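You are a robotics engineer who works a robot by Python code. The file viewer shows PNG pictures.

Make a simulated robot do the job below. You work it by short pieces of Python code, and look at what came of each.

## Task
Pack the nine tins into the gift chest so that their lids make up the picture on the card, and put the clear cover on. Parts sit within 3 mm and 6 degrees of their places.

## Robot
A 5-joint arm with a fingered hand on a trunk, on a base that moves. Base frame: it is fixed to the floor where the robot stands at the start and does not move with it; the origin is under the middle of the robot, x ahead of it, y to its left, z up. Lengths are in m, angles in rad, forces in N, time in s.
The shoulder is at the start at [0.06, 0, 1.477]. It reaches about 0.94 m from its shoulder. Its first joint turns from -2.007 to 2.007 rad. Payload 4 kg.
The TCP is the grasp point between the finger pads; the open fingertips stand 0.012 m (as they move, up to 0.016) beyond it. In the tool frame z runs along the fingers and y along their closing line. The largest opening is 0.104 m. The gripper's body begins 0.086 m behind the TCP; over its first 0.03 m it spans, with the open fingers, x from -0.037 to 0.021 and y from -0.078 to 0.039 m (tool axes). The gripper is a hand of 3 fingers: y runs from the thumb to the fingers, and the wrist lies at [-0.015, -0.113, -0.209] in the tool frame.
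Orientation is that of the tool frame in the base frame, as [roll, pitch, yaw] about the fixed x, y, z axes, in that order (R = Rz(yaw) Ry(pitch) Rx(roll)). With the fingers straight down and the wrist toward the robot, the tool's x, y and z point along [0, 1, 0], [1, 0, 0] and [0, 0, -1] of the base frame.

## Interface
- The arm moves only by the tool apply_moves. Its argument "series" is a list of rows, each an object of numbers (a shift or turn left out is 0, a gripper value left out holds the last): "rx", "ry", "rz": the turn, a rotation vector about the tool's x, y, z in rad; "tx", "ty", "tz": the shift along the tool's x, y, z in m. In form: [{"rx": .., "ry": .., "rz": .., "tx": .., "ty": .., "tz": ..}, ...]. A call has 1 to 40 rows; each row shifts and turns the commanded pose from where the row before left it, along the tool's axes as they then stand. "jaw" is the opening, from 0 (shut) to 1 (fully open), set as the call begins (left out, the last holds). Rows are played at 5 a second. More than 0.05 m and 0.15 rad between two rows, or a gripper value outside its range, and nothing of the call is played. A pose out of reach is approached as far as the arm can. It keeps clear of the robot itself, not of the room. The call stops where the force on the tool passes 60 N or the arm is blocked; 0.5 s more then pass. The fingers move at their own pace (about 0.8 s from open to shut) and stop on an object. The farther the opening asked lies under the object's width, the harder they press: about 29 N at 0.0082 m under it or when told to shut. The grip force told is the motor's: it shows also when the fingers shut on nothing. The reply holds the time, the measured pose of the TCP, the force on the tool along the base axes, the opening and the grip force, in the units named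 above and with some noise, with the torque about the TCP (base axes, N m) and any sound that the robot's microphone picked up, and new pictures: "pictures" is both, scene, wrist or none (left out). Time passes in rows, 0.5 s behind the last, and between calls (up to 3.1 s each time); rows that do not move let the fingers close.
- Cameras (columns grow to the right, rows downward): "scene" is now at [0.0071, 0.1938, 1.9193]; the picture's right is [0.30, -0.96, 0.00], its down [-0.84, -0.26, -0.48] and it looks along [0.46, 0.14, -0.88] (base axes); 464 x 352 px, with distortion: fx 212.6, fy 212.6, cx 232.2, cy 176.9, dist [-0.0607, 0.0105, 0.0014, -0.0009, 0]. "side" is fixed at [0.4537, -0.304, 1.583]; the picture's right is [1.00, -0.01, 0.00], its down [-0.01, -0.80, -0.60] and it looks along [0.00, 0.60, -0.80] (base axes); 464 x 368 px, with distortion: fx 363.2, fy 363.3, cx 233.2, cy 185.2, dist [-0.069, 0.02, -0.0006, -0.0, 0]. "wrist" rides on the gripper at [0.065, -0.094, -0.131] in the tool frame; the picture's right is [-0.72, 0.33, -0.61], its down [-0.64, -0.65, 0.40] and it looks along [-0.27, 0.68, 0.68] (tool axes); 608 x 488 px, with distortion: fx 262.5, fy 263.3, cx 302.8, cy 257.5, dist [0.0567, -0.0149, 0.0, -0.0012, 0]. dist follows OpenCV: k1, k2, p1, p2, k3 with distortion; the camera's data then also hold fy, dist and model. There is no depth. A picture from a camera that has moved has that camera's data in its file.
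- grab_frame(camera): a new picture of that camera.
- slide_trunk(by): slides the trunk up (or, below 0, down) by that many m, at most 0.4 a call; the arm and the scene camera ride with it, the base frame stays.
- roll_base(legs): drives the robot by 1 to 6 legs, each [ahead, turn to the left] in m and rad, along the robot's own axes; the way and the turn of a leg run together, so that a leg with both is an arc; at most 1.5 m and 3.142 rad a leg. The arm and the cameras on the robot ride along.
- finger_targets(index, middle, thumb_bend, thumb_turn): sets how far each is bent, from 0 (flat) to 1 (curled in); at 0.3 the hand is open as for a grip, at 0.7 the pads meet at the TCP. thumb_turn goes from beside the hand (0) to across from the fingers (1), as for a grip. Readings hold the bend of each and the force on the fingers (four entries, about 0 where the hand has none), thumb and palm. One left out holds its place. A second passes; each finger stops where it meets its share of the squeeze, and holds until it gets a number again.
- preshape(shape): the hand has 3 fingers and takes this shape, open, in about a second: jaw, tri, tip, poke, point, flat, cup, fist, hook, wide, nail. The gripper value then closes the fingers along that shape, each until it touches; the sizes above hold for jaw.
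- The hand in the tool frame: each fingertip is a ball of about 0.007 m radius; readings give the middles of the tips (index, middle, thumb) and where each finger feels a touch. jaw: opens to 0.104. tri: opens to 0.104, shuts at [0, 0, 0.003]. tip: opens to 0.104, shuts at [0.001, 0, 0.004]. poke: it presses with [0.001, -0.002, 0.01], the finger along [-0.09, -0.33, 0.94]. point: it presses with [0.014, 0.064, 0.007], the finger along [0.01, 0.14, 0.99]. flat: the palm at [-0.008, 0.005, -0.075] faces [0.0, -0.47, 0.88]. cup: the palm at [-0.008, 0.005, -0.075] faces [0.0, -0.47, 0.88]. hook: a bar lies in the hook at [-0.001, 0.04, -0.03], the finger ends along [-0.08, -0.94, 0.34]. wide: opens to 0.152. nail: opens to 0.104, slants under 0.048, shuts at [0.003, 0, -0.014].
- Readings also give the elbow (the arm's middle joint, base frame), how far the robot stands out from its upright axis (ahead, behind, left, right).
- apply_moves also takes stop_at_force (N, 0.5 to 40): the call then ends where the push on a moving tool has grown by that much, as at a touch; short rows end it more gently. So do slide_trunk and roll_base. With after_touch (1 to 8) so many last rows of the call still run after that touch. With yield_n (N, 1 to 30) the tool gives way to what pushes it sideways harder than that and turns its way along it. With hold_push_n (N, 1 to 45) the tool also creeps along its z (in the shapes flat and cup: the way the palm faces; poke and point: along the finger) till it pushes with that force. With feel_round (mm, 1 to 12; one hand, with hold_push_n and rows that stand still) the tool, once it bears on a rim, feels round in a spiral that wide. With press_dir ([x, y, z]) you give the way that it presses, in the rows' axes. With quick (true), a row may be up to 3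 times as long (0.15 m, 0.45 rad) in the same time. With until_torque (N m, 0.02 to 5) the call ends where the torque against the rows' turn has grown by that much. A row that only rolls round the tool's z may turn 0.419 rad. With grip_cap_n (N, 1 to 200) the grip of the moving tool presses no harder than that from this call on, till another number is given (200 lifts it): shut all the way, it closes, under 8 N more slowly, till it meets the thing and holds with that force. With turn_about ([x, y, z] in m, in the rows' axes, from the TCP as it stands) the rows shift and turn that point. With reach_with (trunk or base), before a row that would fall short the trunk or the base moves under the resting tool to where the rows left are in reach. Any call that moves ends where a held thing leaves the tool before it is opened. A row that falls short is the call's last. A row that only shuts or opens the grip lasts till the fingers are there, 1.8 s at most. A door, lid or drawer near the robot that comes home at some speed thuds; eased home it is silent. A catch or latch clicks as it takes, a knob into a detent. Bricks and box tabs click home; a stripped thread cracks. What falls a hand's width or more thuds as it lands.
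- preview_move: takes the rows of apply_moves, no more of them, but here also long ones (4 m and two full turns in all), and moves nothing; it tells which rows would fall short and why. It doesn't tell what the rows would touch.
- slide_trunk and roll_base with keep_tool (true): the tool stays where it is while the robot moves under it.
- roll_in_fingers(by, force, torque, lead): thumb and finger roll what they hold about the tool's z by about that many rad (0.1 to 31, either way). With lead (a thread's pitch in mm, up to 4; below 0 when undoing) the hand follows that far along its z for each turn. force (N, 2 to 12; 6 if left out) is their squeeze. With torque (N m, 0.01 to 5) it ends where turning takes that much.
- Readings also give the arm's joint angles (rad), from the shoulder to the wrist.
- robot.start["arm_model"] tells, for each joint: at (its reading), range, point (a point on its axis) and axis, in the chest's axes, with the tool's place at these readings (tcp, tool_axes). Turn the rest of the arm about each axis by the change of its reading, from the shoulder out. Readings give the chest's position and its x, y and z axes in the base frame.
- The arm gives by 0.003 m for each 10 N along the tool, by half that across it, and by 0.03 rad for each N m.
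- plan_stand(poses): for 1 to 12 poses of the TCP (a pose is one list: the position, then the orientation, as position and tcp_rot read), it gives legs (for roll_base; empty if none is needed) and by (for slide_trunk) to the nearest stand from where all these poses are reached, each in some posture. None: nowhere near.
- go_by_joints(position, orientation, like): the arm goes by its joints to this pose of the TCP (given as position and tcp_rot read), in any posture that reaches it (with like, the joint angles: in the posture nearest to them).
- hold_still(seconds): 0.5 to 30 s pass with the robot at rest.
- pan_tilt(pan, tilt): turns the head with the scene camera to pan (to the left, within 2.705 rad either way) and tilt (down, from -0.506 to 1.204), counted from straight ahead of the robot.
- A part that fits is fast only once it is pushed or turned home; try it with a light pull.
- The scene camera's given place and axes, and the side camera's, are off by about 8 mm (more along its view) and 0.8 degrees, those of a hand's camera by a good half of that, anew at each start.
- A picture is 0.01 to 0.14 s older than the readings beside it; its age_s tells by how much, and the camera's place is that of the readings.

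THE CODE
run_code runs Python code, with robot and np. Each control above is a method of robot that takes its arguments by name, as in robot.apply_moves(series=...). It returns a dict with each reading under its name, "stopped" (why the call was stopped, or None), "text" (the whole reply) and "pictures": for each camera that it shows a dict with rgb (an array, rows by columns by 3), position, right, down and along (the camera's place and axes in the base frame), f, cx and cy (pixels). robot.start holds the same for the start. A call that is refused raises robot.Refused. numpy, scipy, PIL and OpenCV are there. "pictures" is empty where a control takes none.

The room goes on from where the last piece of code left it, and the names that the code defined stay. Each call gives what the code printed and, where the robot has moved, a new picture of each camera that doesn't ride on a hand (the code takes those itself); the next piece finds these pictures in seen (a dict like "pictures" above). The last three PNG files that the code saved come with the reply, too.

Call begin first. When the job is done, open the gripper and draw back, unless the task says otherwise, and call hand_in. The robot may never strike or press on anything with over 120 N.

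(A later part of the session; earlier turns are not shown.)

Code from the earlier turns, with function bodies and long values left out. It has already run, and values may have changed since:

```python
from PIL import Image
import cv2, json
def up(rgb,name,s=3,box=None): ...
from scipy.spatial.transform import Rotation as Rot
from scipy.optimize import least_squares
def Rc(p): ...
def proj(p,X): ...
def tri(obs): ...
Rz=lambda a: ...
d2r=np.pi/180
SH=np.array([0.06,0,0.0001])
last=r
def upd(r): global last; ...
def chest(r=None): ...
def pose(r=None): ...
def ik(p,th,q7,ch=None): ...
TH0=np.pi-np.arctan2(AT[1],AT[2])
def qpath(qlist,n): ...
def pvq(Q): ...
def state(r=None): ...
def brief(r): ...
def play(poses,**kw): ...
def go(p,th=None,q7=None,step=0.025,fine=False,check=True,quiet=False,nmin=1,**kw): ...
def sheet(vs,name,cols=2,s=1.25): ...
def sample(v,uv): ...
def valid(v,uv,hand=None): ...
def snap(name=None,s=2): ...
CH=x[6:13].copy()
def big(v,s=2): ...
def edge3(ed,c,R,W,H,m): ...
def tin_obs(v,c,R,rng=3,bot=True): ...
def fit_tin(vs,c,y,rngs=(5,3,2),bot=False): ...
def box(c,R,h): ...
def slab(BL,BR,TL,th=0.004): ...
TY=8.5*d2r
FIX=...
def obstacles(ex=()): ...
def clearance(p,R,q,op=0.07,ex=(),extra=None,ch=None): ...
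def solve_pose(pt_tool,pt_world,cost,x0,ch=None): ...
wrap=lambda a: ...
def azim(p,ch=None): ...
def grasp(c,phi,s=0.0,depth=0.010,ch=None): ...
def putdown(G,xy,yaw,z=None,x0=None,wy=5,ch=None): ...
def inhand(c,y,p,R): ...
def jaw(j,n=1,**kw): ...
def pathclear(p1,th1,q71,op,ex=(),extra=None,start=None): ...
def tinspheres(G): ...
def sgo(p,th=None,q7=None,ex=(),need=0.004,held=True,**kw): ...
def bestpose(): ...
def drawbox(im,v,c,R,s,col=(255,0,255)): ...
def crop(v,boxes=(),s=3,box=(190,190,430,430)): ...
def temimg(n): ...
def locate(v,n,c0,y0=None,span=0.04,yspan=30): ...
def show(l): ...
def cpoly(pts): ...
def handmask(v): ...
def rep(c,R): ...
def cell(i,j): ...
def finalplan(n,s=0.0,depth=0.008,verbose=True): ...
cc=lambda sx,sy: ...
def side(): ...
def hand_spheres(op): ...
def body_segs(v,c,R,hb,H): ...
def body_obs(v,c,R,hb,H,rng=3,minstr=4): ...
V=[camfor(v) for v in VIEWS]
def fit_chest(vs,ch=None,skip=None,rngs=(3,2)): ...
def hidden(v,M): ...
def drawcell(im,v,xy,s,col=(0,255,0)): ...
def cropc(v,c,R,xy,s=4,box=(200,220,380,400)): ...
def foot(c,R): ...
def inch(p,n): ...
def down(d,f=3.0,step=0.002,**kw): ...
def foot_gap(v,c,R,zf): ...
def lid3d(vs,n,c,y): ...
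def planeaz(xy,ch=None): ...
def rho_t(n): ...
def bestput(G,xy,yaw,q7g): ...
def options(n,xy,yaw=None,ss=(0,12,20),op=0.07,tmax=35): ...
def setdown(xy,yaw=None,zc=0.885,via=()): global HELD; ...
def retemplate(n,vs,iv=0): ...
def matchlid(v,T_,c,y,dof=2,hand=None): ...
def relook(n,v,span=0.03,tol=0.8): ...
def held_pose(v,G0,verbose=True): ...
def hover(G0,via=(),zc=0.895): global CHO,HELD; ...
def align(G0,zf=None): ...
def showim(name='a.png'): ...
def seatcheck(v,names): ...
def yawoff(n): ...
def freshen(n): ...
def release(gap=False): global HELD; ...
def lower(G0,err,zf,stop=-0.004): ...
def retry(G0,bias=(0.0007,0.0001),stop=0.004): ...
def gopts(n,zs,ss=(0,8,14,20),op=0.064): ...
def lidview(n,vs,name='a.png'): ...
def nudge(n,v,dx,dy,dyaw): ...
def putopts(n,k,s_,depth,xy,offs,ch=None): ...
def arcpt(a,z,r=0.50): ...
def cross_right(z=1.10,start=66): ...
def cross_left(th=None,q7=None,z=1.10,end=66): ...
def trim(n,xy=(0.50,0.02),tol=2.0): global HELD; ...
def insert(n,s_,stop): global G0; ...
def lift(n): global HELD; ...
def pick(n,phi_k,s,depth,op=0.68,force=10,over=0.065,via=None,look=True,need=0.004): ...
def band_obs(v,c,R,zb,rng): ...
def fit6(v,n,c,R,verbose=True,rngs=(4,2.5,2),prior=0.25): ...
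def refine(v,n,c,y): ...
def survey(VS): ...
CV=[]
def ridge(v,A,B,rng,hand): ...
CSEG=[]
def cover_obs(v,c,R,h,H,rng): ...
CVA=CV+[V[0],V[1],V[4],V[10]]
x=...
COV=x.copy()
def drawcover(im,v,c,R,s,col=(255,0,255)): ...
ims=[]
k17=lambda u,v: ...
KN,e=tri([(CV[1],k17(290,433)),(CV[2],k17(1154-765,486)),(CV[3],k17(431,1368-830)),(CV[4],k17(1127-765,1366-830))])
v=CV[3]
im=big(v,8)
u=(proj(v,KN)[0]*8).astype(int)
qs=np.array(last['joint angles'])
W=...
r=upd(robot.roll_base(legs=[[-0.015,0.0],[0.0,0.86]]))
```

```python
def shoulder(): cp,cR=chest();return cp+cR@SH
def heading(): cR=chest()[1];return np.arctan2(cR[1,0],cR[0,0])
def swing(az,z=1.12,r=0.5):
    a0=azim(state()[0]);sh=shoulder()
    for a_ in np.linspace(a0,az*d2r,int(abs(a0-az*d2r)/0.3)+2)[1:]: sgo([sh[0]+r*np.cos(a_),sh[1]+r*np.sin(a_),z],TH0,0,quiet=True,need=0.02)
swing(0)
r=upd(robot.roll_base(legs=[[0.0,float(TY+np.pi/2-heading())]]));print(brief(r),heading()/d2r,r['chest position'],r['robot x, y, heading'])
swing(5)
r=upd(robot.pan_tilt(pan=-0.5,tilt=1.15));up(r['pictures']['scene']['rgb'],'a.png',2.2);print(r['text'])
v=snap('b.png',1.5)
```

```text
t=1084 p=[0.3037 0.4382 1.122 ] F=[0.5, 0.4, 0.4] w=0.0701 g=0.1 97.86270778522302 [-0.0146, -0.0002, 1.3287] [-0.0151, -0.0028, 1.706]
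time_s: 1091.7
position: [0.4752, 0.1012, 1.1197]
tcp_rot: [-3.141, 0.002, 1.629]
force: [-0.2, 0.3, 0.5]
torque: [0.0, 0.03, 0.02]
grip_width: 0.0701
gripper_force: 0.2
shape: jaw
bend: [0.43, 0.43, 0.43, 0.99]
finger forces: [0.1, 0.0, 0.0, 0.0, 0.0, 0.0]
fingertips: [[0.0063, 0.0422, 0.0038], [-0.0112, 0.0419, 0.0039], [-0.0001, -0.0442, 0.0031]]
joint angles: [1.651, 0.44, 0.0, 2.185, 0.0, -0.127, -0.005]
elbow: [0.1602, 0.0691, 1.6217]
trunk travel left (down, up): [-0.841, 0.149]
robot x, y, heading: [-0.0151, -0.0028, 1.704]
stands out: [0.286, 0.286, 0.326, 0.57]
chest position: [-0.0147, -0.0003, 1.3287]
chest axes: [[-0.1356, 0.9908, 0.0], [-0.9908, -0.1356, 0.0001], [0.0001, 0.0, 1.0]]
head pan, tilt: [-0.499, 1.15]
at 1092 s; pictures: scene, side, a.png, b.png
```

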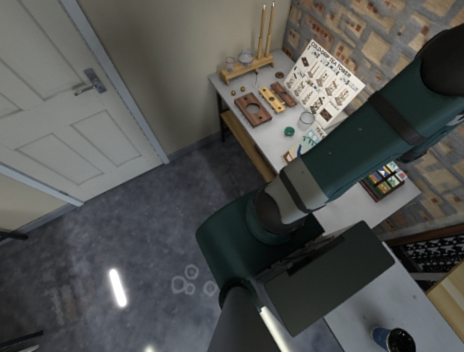

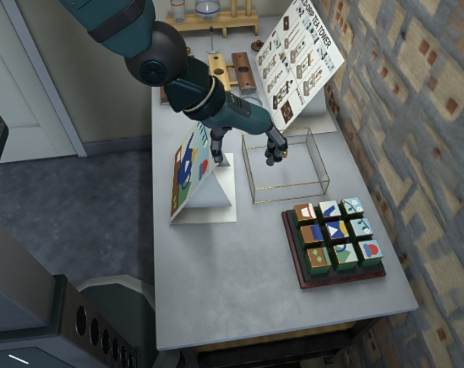

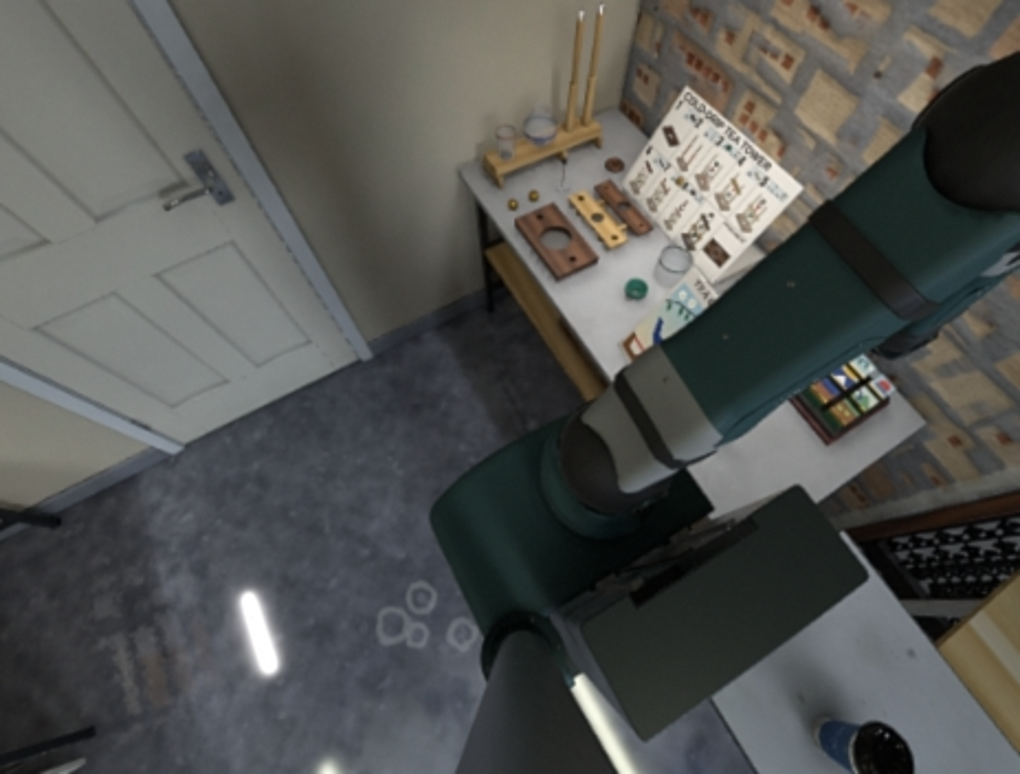

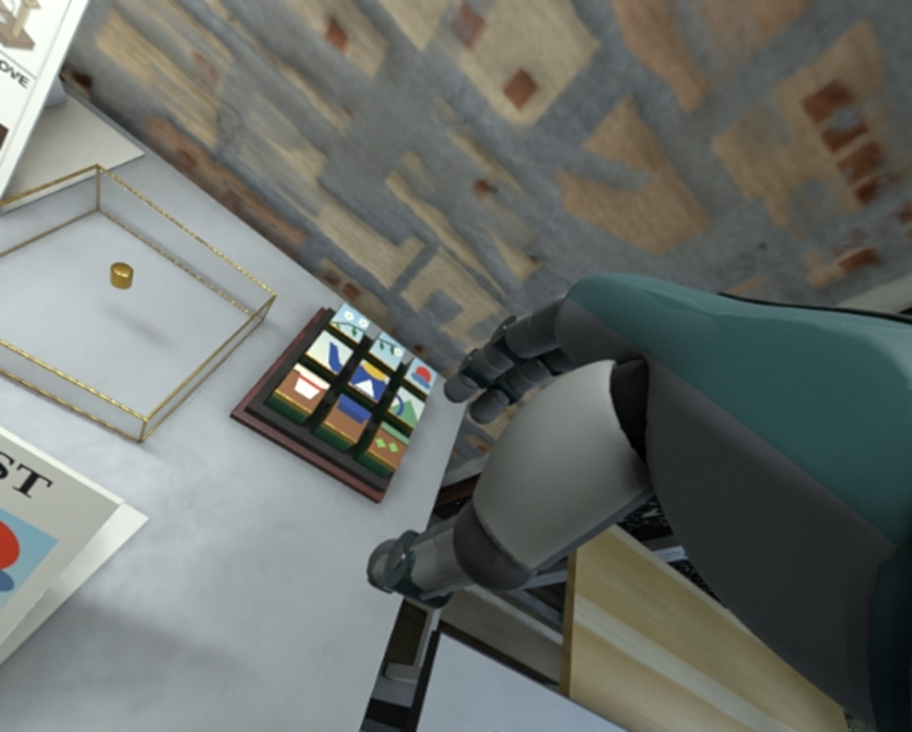

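```python
sgo([0.46,-0.02,1.0],TH0+0.3,0,quiet=True,need=0.02)
sgo([0.44,-0.02,0.95],225*d2r,-2.9,quiet=True,need=0.02);va_=snap()
sgo([0.40,-0.02,0.93],240*d2r,-2.5,quiet=True,need=0.02);vb_=snap()
sheet([va_,vb_],'a.png',2,1.4)
```

```text
at 1105 s; pictures: scene, side, a.png
```

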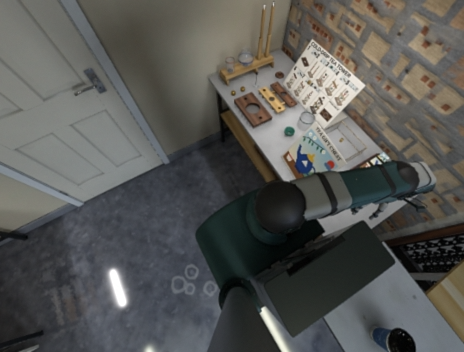

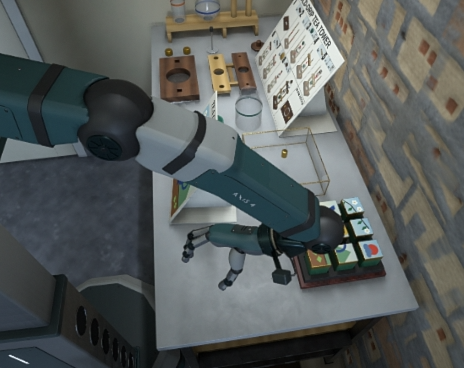

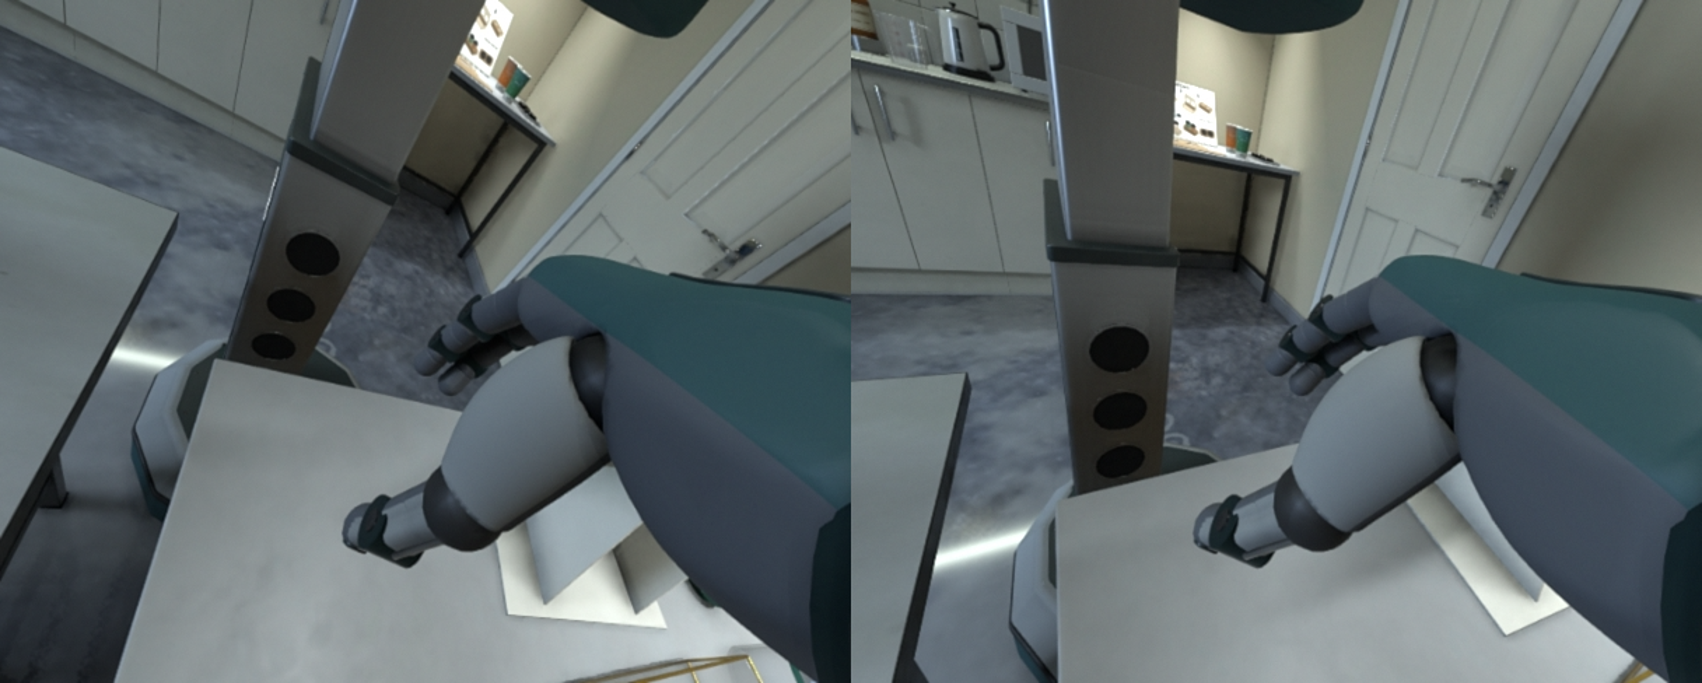

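```python
sgo([0.42,-0.01,0.95],TH0+0.5,0,quiet=True,need=0.02)
sgo([0.26,0.04,0.93],TH0+0.55,0,quiet=True,need=0.02);va_=snap()
sgo([0.21,0.04,0.90],TH0+0.6,-0.7,quiet=True,need=0.02);vb_=snap()
sheet([va_,vb_],'a.png',2,1.4)
```

```text
at 1118 s; pictures: scene, side, a.png
```

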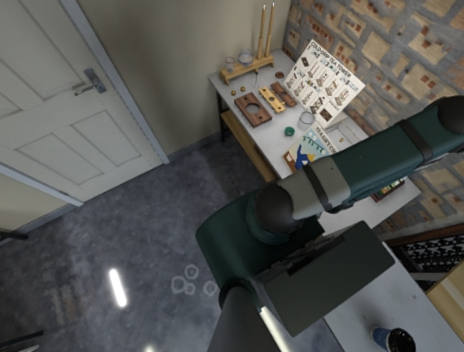

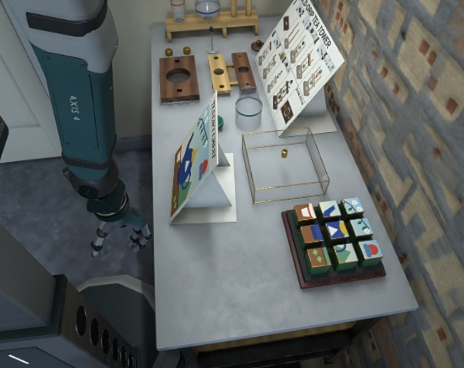

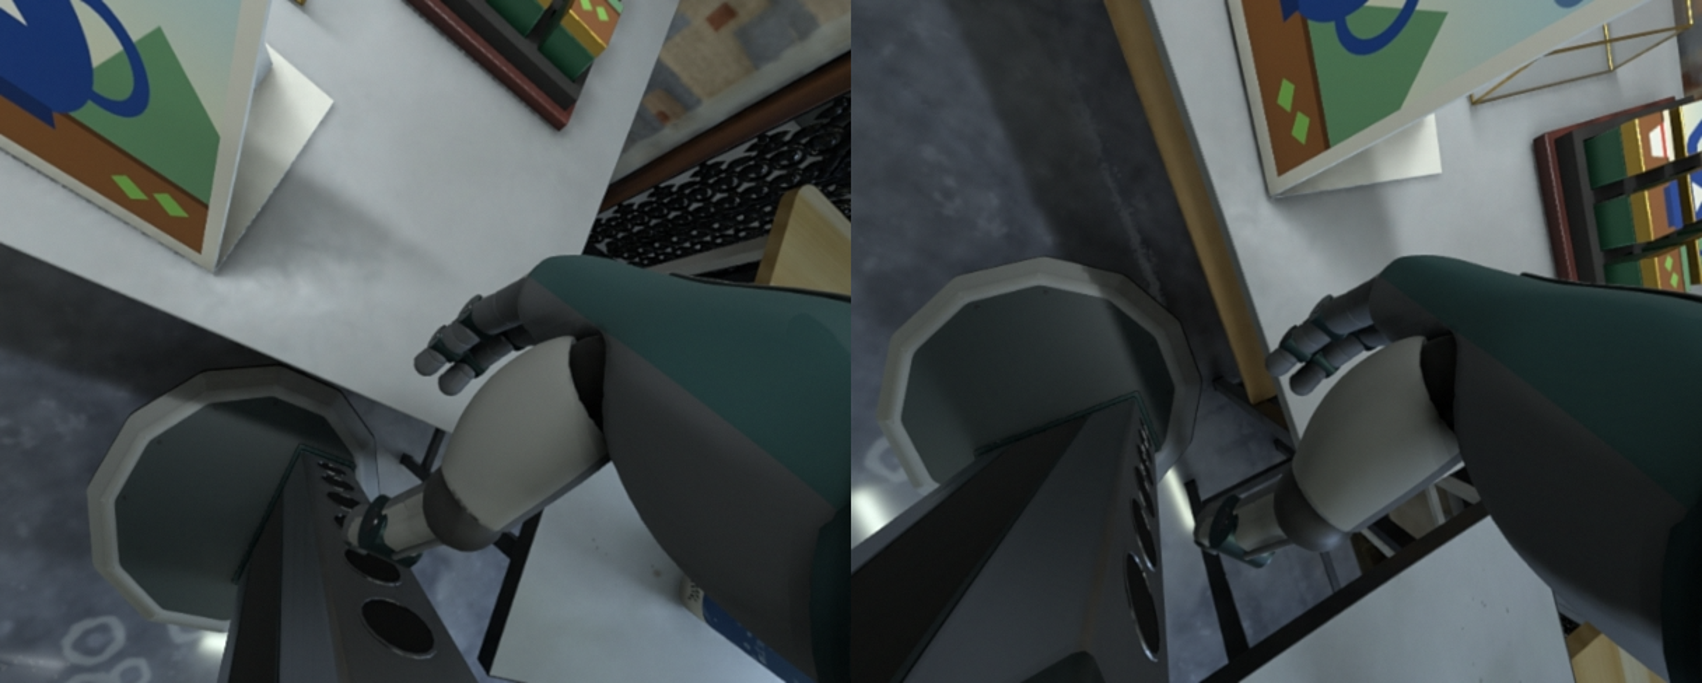

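```python
sgo([0.40,0.03,0.97],TH0+0.3,0,quiet=True,need=0.02);sgo([0.50,0.04,1.0],TH0,0,quiet=True,need=0.02);sgo([0.52,0.07,1.11],quiet=True,need=0.02)
from scipy.optimize import brentq
def chat(d): cp,cR=chest();return (cp+cR[:,0]*d,cR)
STAND0=chest()
rho_p=CH[3]-planeaz(CH[:2]);print('rho at the chest',rho_p/d2r)
d=brentq(lambda d:COV[3]-planeaz(COV[:2],chat(d))-rho_p,0,0.5);print(d)
r=upd(robot.roll_base(legs=[[float(d),0.0]]));print(brief(r),heading()/d2r,r['chest position'],r['robot x, y, heading'])
print('rho at the cover',(COV[3]-planeaz(COV[:2]))/d2r)
```

```text
rho at the chest 4.566290506400238
0.24647797738982893
t=1126 p=[0.4849 0.3131 1.1118] F=[-1.1, 0.7, 0.3] w=0.0701 g=0.0 97.59123565513927 [-0.0479, 0.2451, 1.3268] [-0.0446, 0.2405, 1.703]
rho at the cover 4.686792837966029
at 1126 s; pictures: scene, side
```

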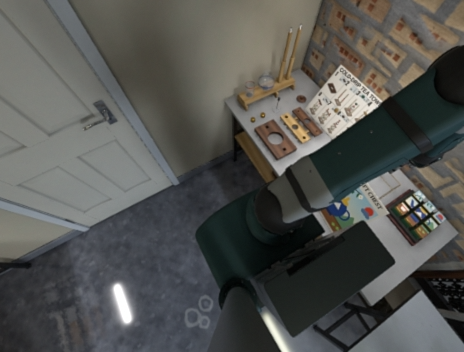

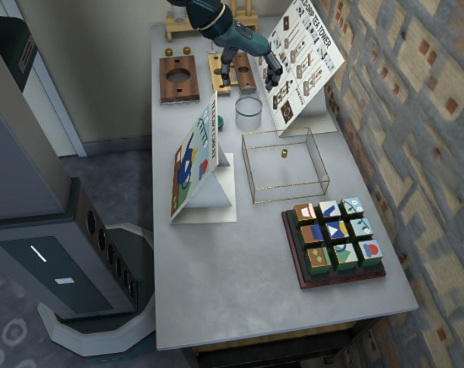

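```python
def fit_cover(v,c,R,rngs=(6,3,2),dof6=True,w=1.0):
    cI,RI=c,R
    for rng in rngs:
        ob=cover_obs(v,c,R,COV[4],COV[5],rng)
        P=np.array([e[0] for e in ob])*[COV[4],COV[4],COV[5]];U=np.array([e[1] for e in ob]);Nn=np.array([e[2] for e in ob])
        pz=lambda d:(c+d[:3]*0.001,Rot.from_rotvec(d[3:]*0.01).as_matrix()@R)
        def f(d):
            c_,R_=pz(d);pr=np.r_[(c_-cI)*1000*np.array([0.05,0.05,0.5 if dof6 else 20]),Rot.from_matrix(R_@RI.T).as_rotvec()*100*np.array([0.1,0.1,0.05] if dof6 else [20,20,0.05])]*w
            return np.r_[((proj(v,P@R_.T+c_)-U)*Nn).sum(1),pr]
        s=least_squares(f,np.zeros(6),loss='cauchy',f_scale=0.5);c,R=pz(s.x)
    return c,R,len(ob),float(np.median(abs(s.fun[:-6])))
jaw(0.42)
sgo([0.58,0.35,1.05],TH0,0,quiet=True,need=0.02)
sgo([0.597,0.359,0.885],TH0,0,quiet=True,need=0.015,fine=True);v=snap()
c,R,k,e=fit_cover(v,COV[:3],Rz(COV[3]),dof6=False);print(rep(c,R),k,e,(c-COV[:3])*1000)
c6,R6,k,e=fit_cover(v,COV[:3],Rz(COV[3]));print(rep(c6,R6),k,e)
im=big(v,2);drawcover(im,v,c,R,2)
for z in(0.845,0.826):
    P=np.array([[c[0]+0.008*np.cos(t),c[1]+0.008*np.sin(t),z] for t in np.linspace(0,6.28,30)]);cv2.polylines(im,[(((proj(v,P)+.5)*2-.5)*16).astype(np.int32)],True,(255,0,255),1,cv2.LINE_AA,4)
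Image.fromarray(im).save('a.png')
```

```text
c=[0.596  0.3605 0.761 ] yaw=8.5 lean(x,y)=[0. 0.] 24 0.09874474111937906 [0.0434 0.3932 0.0021]
c=[0.5958 0.3604 0.7614] yaw=8.5 lean(x,y)=[0.2 0.1] 24 0.10024617140987635
at 1132 s; pictures: scene, side, a.png
```

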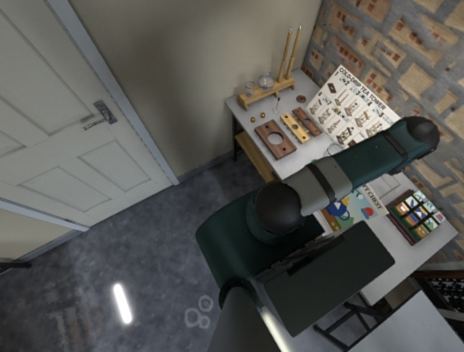

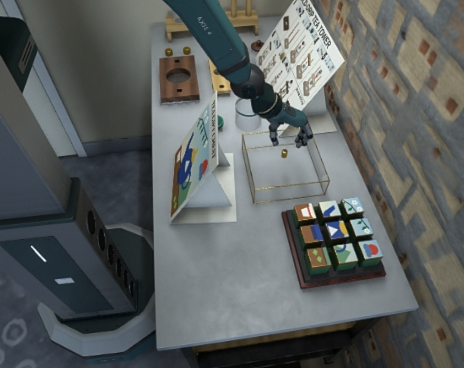

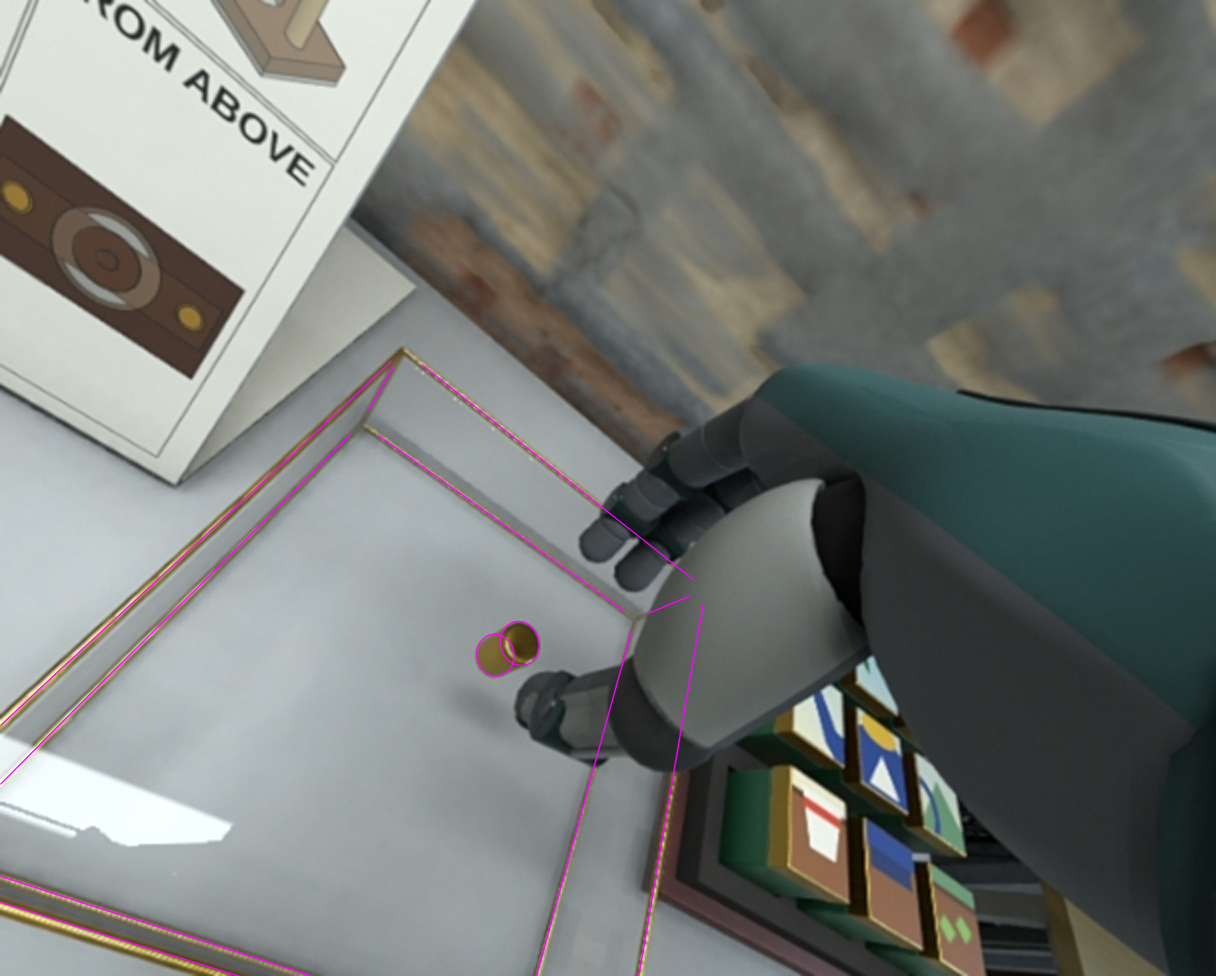

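```python
kc=np.array([0.5960,0.3604,0.8355])
o=solve_pose(np.array([-0.002,0.001,0.0037]),kc,lambda R:R[:2,2],[TH0,0]);print(o['p'],o['q'],clearance(o['p'],o['R'],o['q'],0.044,('knob',)))
sgo(o['p']+[0,0,0.018],o['th'],o['q7'],quiet=True,ex=('knob',),step=0.012)
sgo(o['p'],o['th'],o['q7'],ex=('knob',),step=0.006,stop_at_force=5,fine=True,need=0.001)
v0=snap()
r=jaw(0.0,4,grip_cap_n=15);print(r['text'])
v1=snap();c1,R1,k,e=fit_cover(v1,c,R);print(rep(c1,R1),k,e)
p,R_=pose();r=play([(p+[0,0,0.003*i],R_) for i in range(1,5)]);v2=snap();print(last['text'])
c2,R2,k,e=fit_cover(v2,c1+v2['best'][0]-v1['best'][0],R1);print(rep(c2,R2),k,e)
Image.fromarray(np.hstack([crop(v_,s=4,box=(230,240,380,400)) for v_ in(v0,v1,v2)])).save('a.png')
```

```text
[0.5949 0.3623 0.8392] [ 1.6358  1.4151  0.      1.2385  0.     -0.1579  0.0001] (0.0032, 'cover', 0)
t=1136 p=[0.5945 0.3645 0.8395] F=[-0.4, 0.4, -0.4] w=0.0436 g=0.0
time_s: 1139.5
position: [0.5946, 0.3646, 0.8393]
tcp_rot: [-3.141, -0.005, 1.637]
force: [0.0, 1.3, 1.0]
mean force: [0.27, 0.23, 0.12]
torque: [-0.01, 0.01, -0.06]
grip_width: 0.0078
gripper_force: 10.6
shape: jaw
bend: [0.7, 0.68, 0.64, 1.0]
finger forces: [6.0, 2.5, 0.1, 0.0, 7.6, 0.1]
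fingertips: [[0.0066, 0.0052, 0.0038], [-0.0111, 0.01, 0.0038], [-0.0008, -0.0134, 0.0024]]
touch: [[0.0019, 0.0026, 0.0041], [-0.0091, 0.0052, 0.0037], [-0.002, -0.0093, 0.0018]]
joint angles: [1.634, 1.412, 0.0, 1.243, 0.0, -0.157, 0.005]
elbow: [0.282, 0.3264, 1.3476]
joints allow a turn about the tool's z of: [0.0, 0.0]
trunk travel left (down, up): [-0.841, 0.149]
robot x, y, heading: [-0.0446, 0.2404, 1.703]
stands out: [0.286, 0.286, 0.326, 0.703]
chest position: [-0.0483, 0.2437, 1.3284]
chest axes: [[-0.1323, 0.9912, -0.0001], [-0.9912, -0.1323, 0.0002], [0.0002, 0.0001, 1.0]]
head pan, tilt: [-0.499, 1.15]
c=[0.5927 0.3588 0.7616] yaw=8.4 lean(x,y)=[-0.4  0. ] 19 0.06198099677103195
time_s: 1141.6
position: [0.5933, 0.3639, 0.8512]
tcp_rot: [-3.141, -0.003, 1.637]
force: [-0.2, -0.3, -3.5]
mean force: [0.15, -0.2, -3.02]
torque: [0.0, -0.01, 0.0]
grip_width: 0.0064
gripper_force: 15.2
shape: jaw
bend: [0.7, 0.68, 0.64, 1.0]
finger forces: [7.1, 4.7, 0.0, 0.0, 10.9, 0.0]
fingertips: [[0.0058, 0.005, 0.0038], [-0.0111, 0.01, 0.0038], [-0.0017, -0.0145, 0.002]]
touch: [[0.0017, 0.0017, 0.0041], [-0.009, 0.0059, 0.004], [-0.003, -0.0093, 0.0026]]
joint angles: [1.634, 1.377, 0.0, 1.278, 0.0, -0.157, 0.003]
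elbow: [0.2815, 0.3261, 1.3569]
trunk travel left (down, up): [-0.841, 0.149]
robot x, y, heading: [-0.0446, 0.2404, 1.703]
stands out: [0.286, 0.286, 0.326, 0.703]
chest position: [-0.0481, 0.2436, 1.3284]
chest axes: [[-0.1322, 0.9912, 0.0], [-0.9912, -0.1322, 0.0004], [0.0004, 0.0, 1.0]]
head pan, tilt: [-0.499, 1.15]
c=[0.5894 0.3597 0.7734] yaw=11.6 lean(x,y)=[ 1.4 -1.1] 20 0.04496660087426023
at 1142 s; pictures: scene, side, a.png
```

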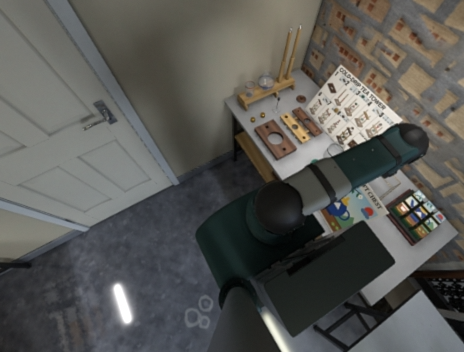

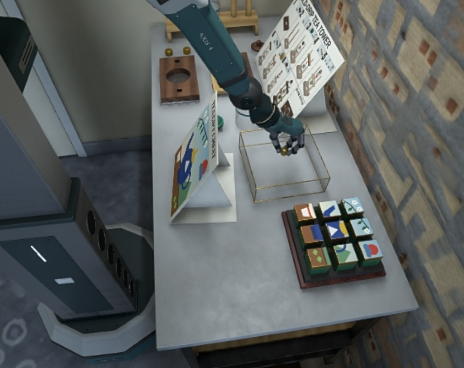

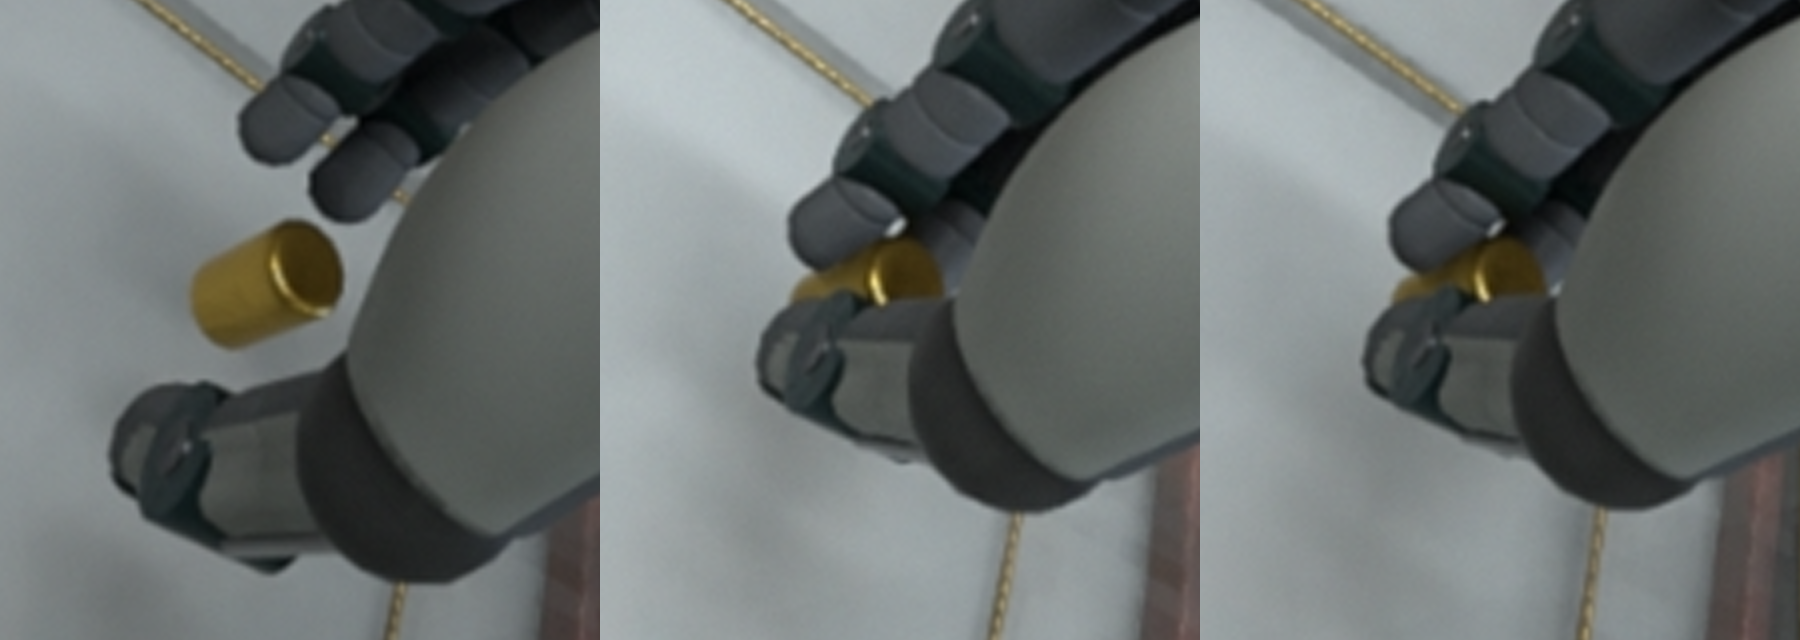

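```python
def cov_in_hand(v,c,R): pb,Rb=v['best'];return (Rb.T@(c-pb),Rb.T@R)
def look_cover(G,rngs=(8,4,2)):
    v=snap();pb,Rb=v['best'];c,R,k,e=fit_cover(v,pb+Rb@G[0],Rb@G[1],rngs);G2=cov_in_hand(v,c,R)
    print('  cover c=%s yaw=%.2f lean=%s'%(c,np.arctan2(R[1,0],R[0,0])/d2r,np.round(R[:2,2]/d2r,2)),k,round(e,2),'| moved in hand mm',np.round((G2[0]-G[0])*1000,1),'deg',np.round(Rot.from_matrix(G2[1]@G[1].T).as_rotvec()/d2r,2),last['mean force'],last['finger forces'])
    return v,c,R,G2
GCV=cov_in_hand(v2,c2,R2)
for k in range(3):
    upd(robot.hold_still(seconds=3));v,c,R,GCV=look_cover(GCV)
```

```text
cover c=[0.5865 0.3577 0.7733] yaw=6.37 lean=[3.53 0.2 ] 18 0.05 | moved in hand mm [-1.9 -3.2  0. ] deg [ 2.26 -1.39  5.18] [0.11, -0.16, -3.53] [7.4, 7.2, 0.1, 0.0, 10.7, 0.0]
  cover c=[0.5875 0.3575 0.7727] yaw=7.60 lean=[2.96 0.68] 19 0.04 | moved in hand mm [-0.3  1.   0.6] deg [-0.53 -0.45 -1.27] [0.1, 0.02, -3.69] [7.8, 9.4, 0.0, 0.0, 11.7, 0.0]
  cover c=[0.5889 0.3578 0.7726] yaw=8.57 lean=[2.22 0.56] 20 0.02 | moved in hand mm [0.2 1.5 0.1] deg [-0.74  0.11 -0.96] [-0.24, -0.1, -3.84] [7.6, 9.6, 0.1, 0.0, 11.7, 0.1]
at 1152 s; pictures: scene, side
```

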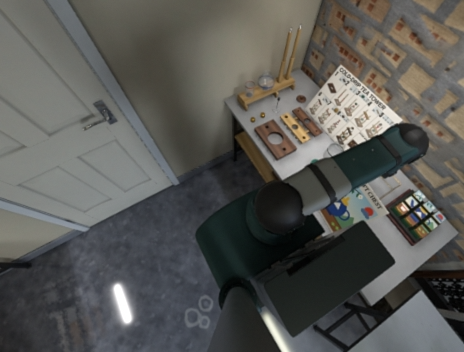

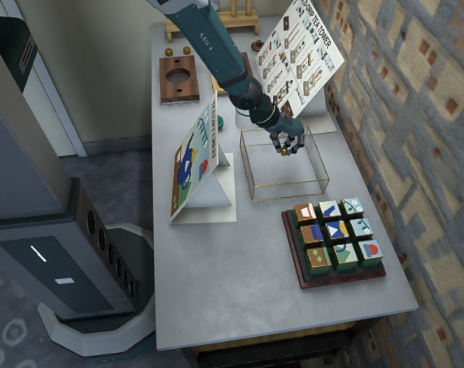

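```python
for k in range(4):
    upd(robot.hold_still(seconds=4));v,c,R,GCV=look_cover(GCV)
print(last['text'])
Image.fromarray(crop(v,s=5,box=(230,240,380,400))).save('a.png')
```

```text
cover c=[0.588  0.3557 0.7728] yaw=2.56 lean=[4.06 1.07] 19 0.03 | moved in hand mm [-2.2 -1.1 -0.2] deg [ 1.79 -0.76  5.95] [0.06, -0.2, -3.15] [5.0, 12.7, 0.0, 0.0, 13.7, 0.0]
  cover c=[0.5883 0.3568 0.7727] yaw=5.42 lean=[3.81 0.29] 18 0.03 | moved in hand mm [1.1 0.4 0.1] deg [-0.27  0.95 -2.8 ] [0.0, -0.24, -3.84] [6.4, 14.1, 0.0, 0.1, 14.1, 0.0]
  cover c=[0.5884 0.3569 0.7726] yaw=5.38 lean=[3.84 0.3 ] 18 0.03 | moved in hand mm [0.  0.1 0. ] deg [ 0.03 -0.    0.04] [0.09, 0.07, -3.34] [6.4, 14.1, 0.0, 0.0, 14.2, 0.0]
  cover c=[0.5891 0.3569 0.7724] yaw=5.33 lean=[3.1  0.24] 18 0.03 | moved in hand mm [-0.   0.7  0.2] deg [-0.74  0.01  0.05] [0.31, -0.75, -3.55] [6.3, 14.1, 0.0, 0.0, 14.4, 0.0]
time_s: 1170.2
position: [0.5934, 0.3641, 0.8511]
tcp_rot: [-3.141, -0.005, 1.637]
force: [-1.0, 0.3, -3.7]
mean force: [0.31, -0.75, -3.55]
torque: [0.04, 0.0, 0.0]
grip_width: 0.0019
gripper_force: 15.2
shape: jaw
bend: [0.71, 0.68, 0.66, 1.0]
finger forces: [6.3, 14.1, 0.0, 0.0, 14.4, 0.0]
fingertips: [[0.0059, 0.0009, 0.0035], [-0.0116, 0.0099, 0.0037], [-0.001, -0.0121, 0.0026]]
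touch: [[0.0015, -0.0007, 0.0033], [-0.0108, 0.0057, 0.0041], [-0.0034, -0.0076, 0.0034]]
joint angles: [1.634, 1.377, 0.0, 1.278, 0.0, -0.157, 0.005]
elbow: [0.2837, 0.3288, 1.355]
trunk travel left (down, up): [-0.841, 0.149]
robot x, y, heading: [-0.0446, 0.2404, 1.703]
stands out: [0.286, 0.286, 0.326, 0.703]
chest position: [-0.048, 0.2437, 1.3284]
chest axes: [[-0.1322, 0.9912, 0.0], [-0.9912, -0.1322, 0.0004], [0.0004, 0.0, 1.0]]
head pan, tilt: [-0.499, 1.15]
at 1170 s; pictures: scene, side, a.png
```

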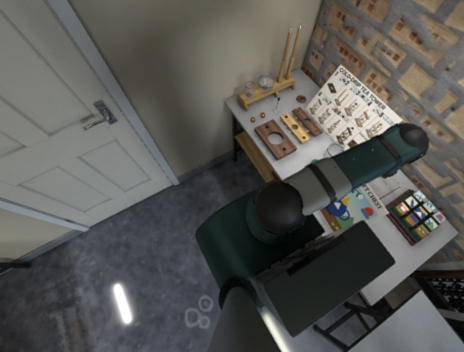

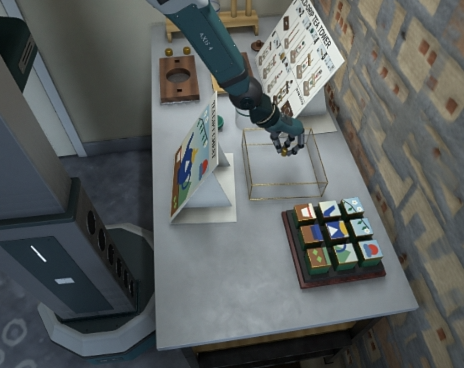

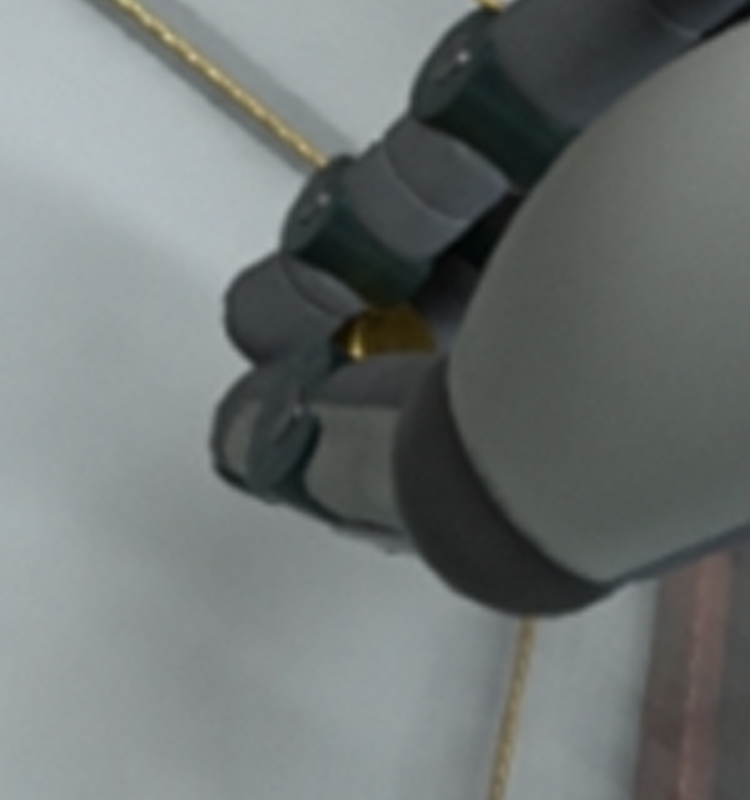

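```python
p,R_=pose();play([(p+[0.004,0.001,-0.001],R_)])
r=down(0.016,4.5,0.0015);print(brief(r))
r=jaw(0.42,4);print(brief(r))
go(state()[0]+[0,0,0.04],step=0.012,quiet=True)
r=upd(robot.preshape(shape='tip'));print(r['text'])
for j in(0.4,0.2,0.1):
    r=jaw(j,4);print(j,r['grip_width'],r['fingertips'],r['bend'])
r=jaw(0.35,4)
v=snap();c,R,k,e=fit_cover(v,np.array([0.594,0.358,COV[2]]),Rz(5.5*d2r),(10,6,3,2),dof6=False);print(rep(c,R),k,e)
im=big(v,2);drawcover(im,v,c,R,2);Image.fromarray(im).save('a.png')
```

```text
t=1173 p=[0.6001 0.3643 0.8406] F=[-0.6, -0.1, -1.3] w=0.0023 g=14.8 | touch: [[0.0007, 0.0001, 0.0033], [-0.0109, 0.0062, 0.0033], [-0.0029, -0.0083, 0.0032]] | stopped in row 10: the force on the tool changed by as much as was asked; the commanded pose now lies on the row's line, as far along as the tool got STOP:stopped in row 10: the force on the tool changed by as much as was asked; the commanded pose now lies on the row's line, as far along as the tool got
t=1175 p=[0.599  0.3648 0.8399] F=[0.1, 0.6, -0.2] w=0.0449 g=0.1
time_s: 1177.1
position: [0.5995, 0.3632, 0.8798]
tcp_rot: [-3.141, -0.003, 1.637]
force: [-0.4, 0.2, 0.0]
torque: [0.02, 0.0, 0.0]
grip_width: 0.0971
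gripper_force: 0.0
shape: tip
bend: [0.31, 0.9, 0.33, 0.97]
finger forces: [0.0, 0.1, 0.1, 0.1, 0.1, 0.0]
fingertips: [[-0.0004, 0.0568, 0.0029], [-0.0093, -0.0041, -0.044], [0.0007, -0.0595, 0.002]]
joint angles: [1.634, 1.307, 0.0, 1.321, 0.0, -0.131, 0.003]
elbow: [0.2807, 0.3276, 1.3801]
trunk travel left (down, up): [-0.841, 0.149]
robot x, y, heading: [-0.0446, 0.2404, 1.703]
stands out: [0.286, 0.286, 0.326, 0.723]
chest position: [-0.0484, 0.2436, 1.3284]
chest axes: [[-0.1322, 0.9912, 0.0], [-0.9912, -0.1322, 0.0001], [0.0001, 0.0, 1.0]]
head pan, tilt: [-0.499, 1.15]
0.4 0.043 [[-0.0003, 0.0283, 0.0046], [-0.0091, -0.0043, -0.0477], [-0.0004, -0.0277, 0.0027]] [0.54, 0.93, 0.53, 1.0]
0.2 0.019 [[-0.0003, 0.0169, 0.0038], [-0.0091, -0.0043, -0.0477], [-0.0002, -0.0179, 0.003]] [0.61, 0.93, 0.63, 1.0]
0.1 0.0108 [[0.0012, 0.0128, 0.0038], [-0.0091, -0.0043, -0.0477], [0.0005, -0.0129, 0.0033]] [0.66, 0.93, 0.66, 1.0]
c=[0.6005 0.3572 0.761 ] yaw=5.4 lean(x,y)=[0. 0.] 23 0.11275814924730898
at 1185 s; pictures: scene, side, a.png
```

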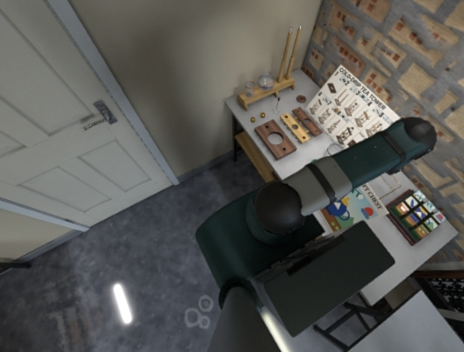

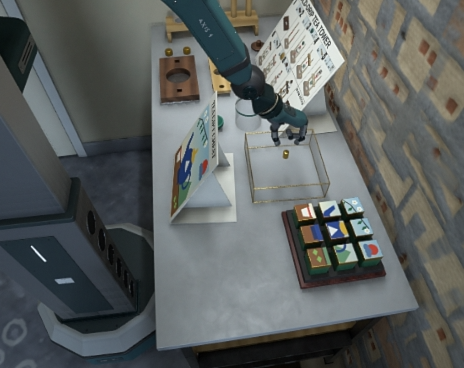

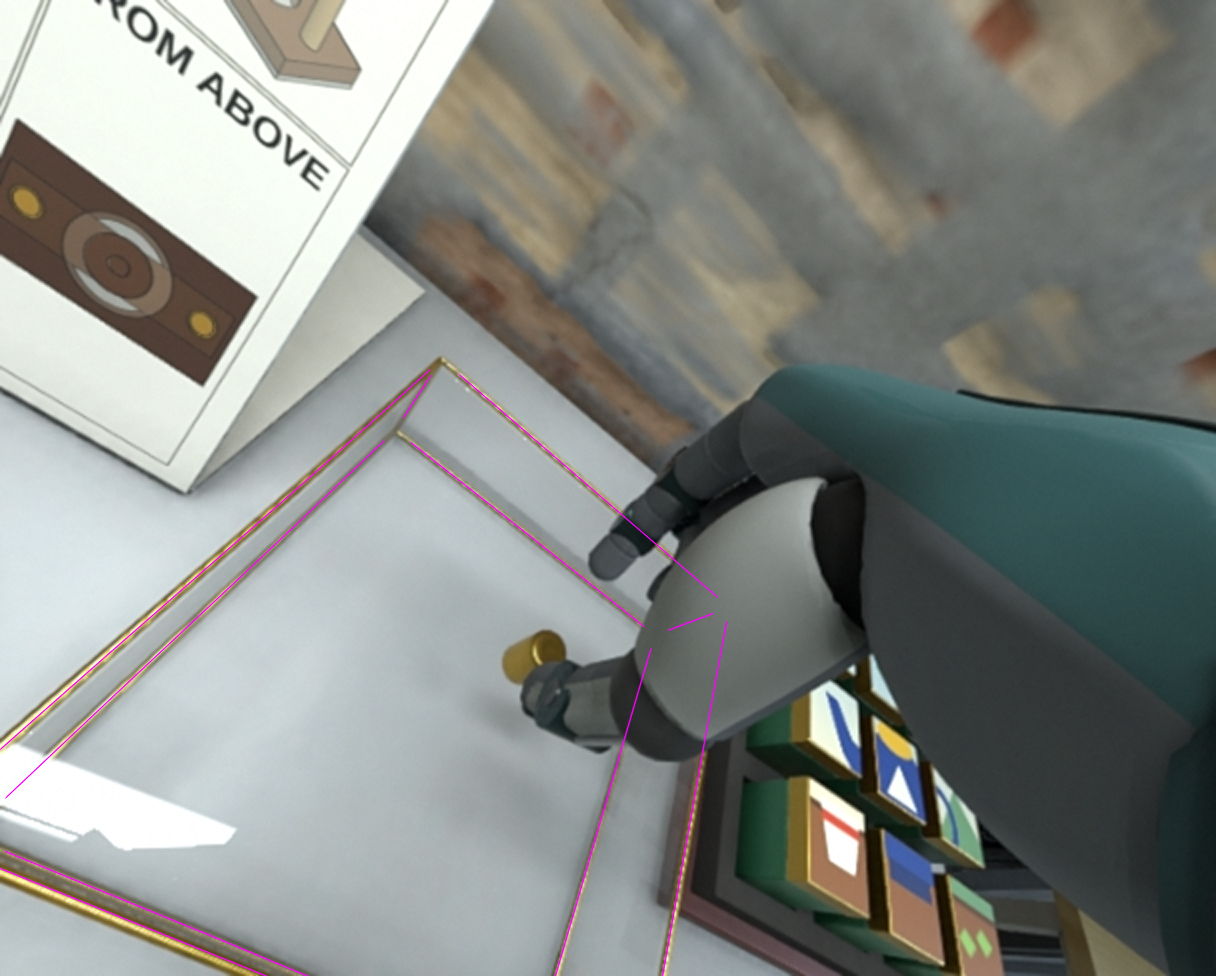

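```python
COV[:2]=c[:2];COV[3]=np.arctan2(R[1,0],R[0,0])
FIX['cover']=box([COV[0],COV[1],0.794],Rz(COV[3]),[0.102,0.102,0.031]);FIX['knob']=box([COV[0],COV[1],0.835],np.eye(3),[0.009,0.009,0.012])
sgo([0.595,0.33,0.90],quiet=True,need=0.015)
d=brentq(lambda d:COV[3]-planeaz(COV[:2],chat(d))-rho_p-0.7*d2r,-0.1,0.2);print(d)
r=upd(robot.roll_base(legs=[[float(d),0.0]]));print(brief(r),heading()/d2r,r['chest position'],'rho',(COV[3]-planeaz(COV[:2]))/d2r)
KT=np.array([0.0003,0.0,0.0035])
kc=np.array([COV[0],COV[1],0.8355])
o=solve_pose(KT,kc,lambda R:R[:2,2],[TH0,0])
sgo(o['p']+[0,0,0.025],o['th'],o['q7'],quiet=True,ex=('knob',),step=0.012)
sgo(o['p']+[0,0,0.004],o['th'],o['q7'],ex=('knob',),step=0.006,stop_at_force=5,need=0.001,quiet=True)
def knob_in_tool():
    v=snap();c,R,k,e=fit_cover(v,COV[:3],Rz(COV[3]),(5,3,2),dof6=False);pb,Rb=v['best']
    kt=Rb.T@(np.r_[c[:2],0.8355]-pb);print('  knob in tool mm',np.round(kt*1000,1),k,round(e,2));return v,kt,Rb
for it in range(6):
    v,kt,Rb=knob_in_tool();e=kt-KT
    if abs(e[0])<0.0004 and abs(e[1])<0.001 and abs(e[2])<0.001: break
    p,R_=pose();play([(p+Rb@e*0.8,R_)])
im=big(v,6);pb,Rb=v['best']
for z in(0.845,0.8355,0.826):
    P=np.array([pb+Rb@kt+[0.008*np.cos(t),0.008*np.sin(t),z-0.8355] for t in np.linspace(0,6.28,30)]);cv2.polylines(im,[(((proj(v,P)+.5)*6-.5)*16).astype(np.int32)],True,(255,0,255),1,cv2.LINE_AA,4)
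for t in v['tips'][[0,2]]:
    X=pb+Rb@t;uv=(proj(v,X)[0]+.5)*6-.5;cv2.circle(im,tuple(int(a) for a in uv),int(0.007*262*6/((X-v['position'])@v['along'])),(0,255,0),1)
Image.fromarray(im[250*6:390*6,240*6:370*6]).save('a.png')
```

```text
0.038728883147437415
t=1187 p=[0.5898 0.368  0.9007] F=[0.1, 0.1, 0.2] w=0.0369 g=0.1 97.59123565513927 [-0.0528, 0.2809, 1.3282] rho 5.171812855522368
  knob in tool mm [ 0.1 -0.9  6.2] 22 0.1
  knob in tool mm [ 1.  -0.6  4.1] 23 0.12
  knob in tool mm [-0.3 -0.1  4.3] 21 0.22
  knob in tool mm [0.3 0.4 3.8] 21 0.16
at 1193 s; pictures: scene, side, a.png
```

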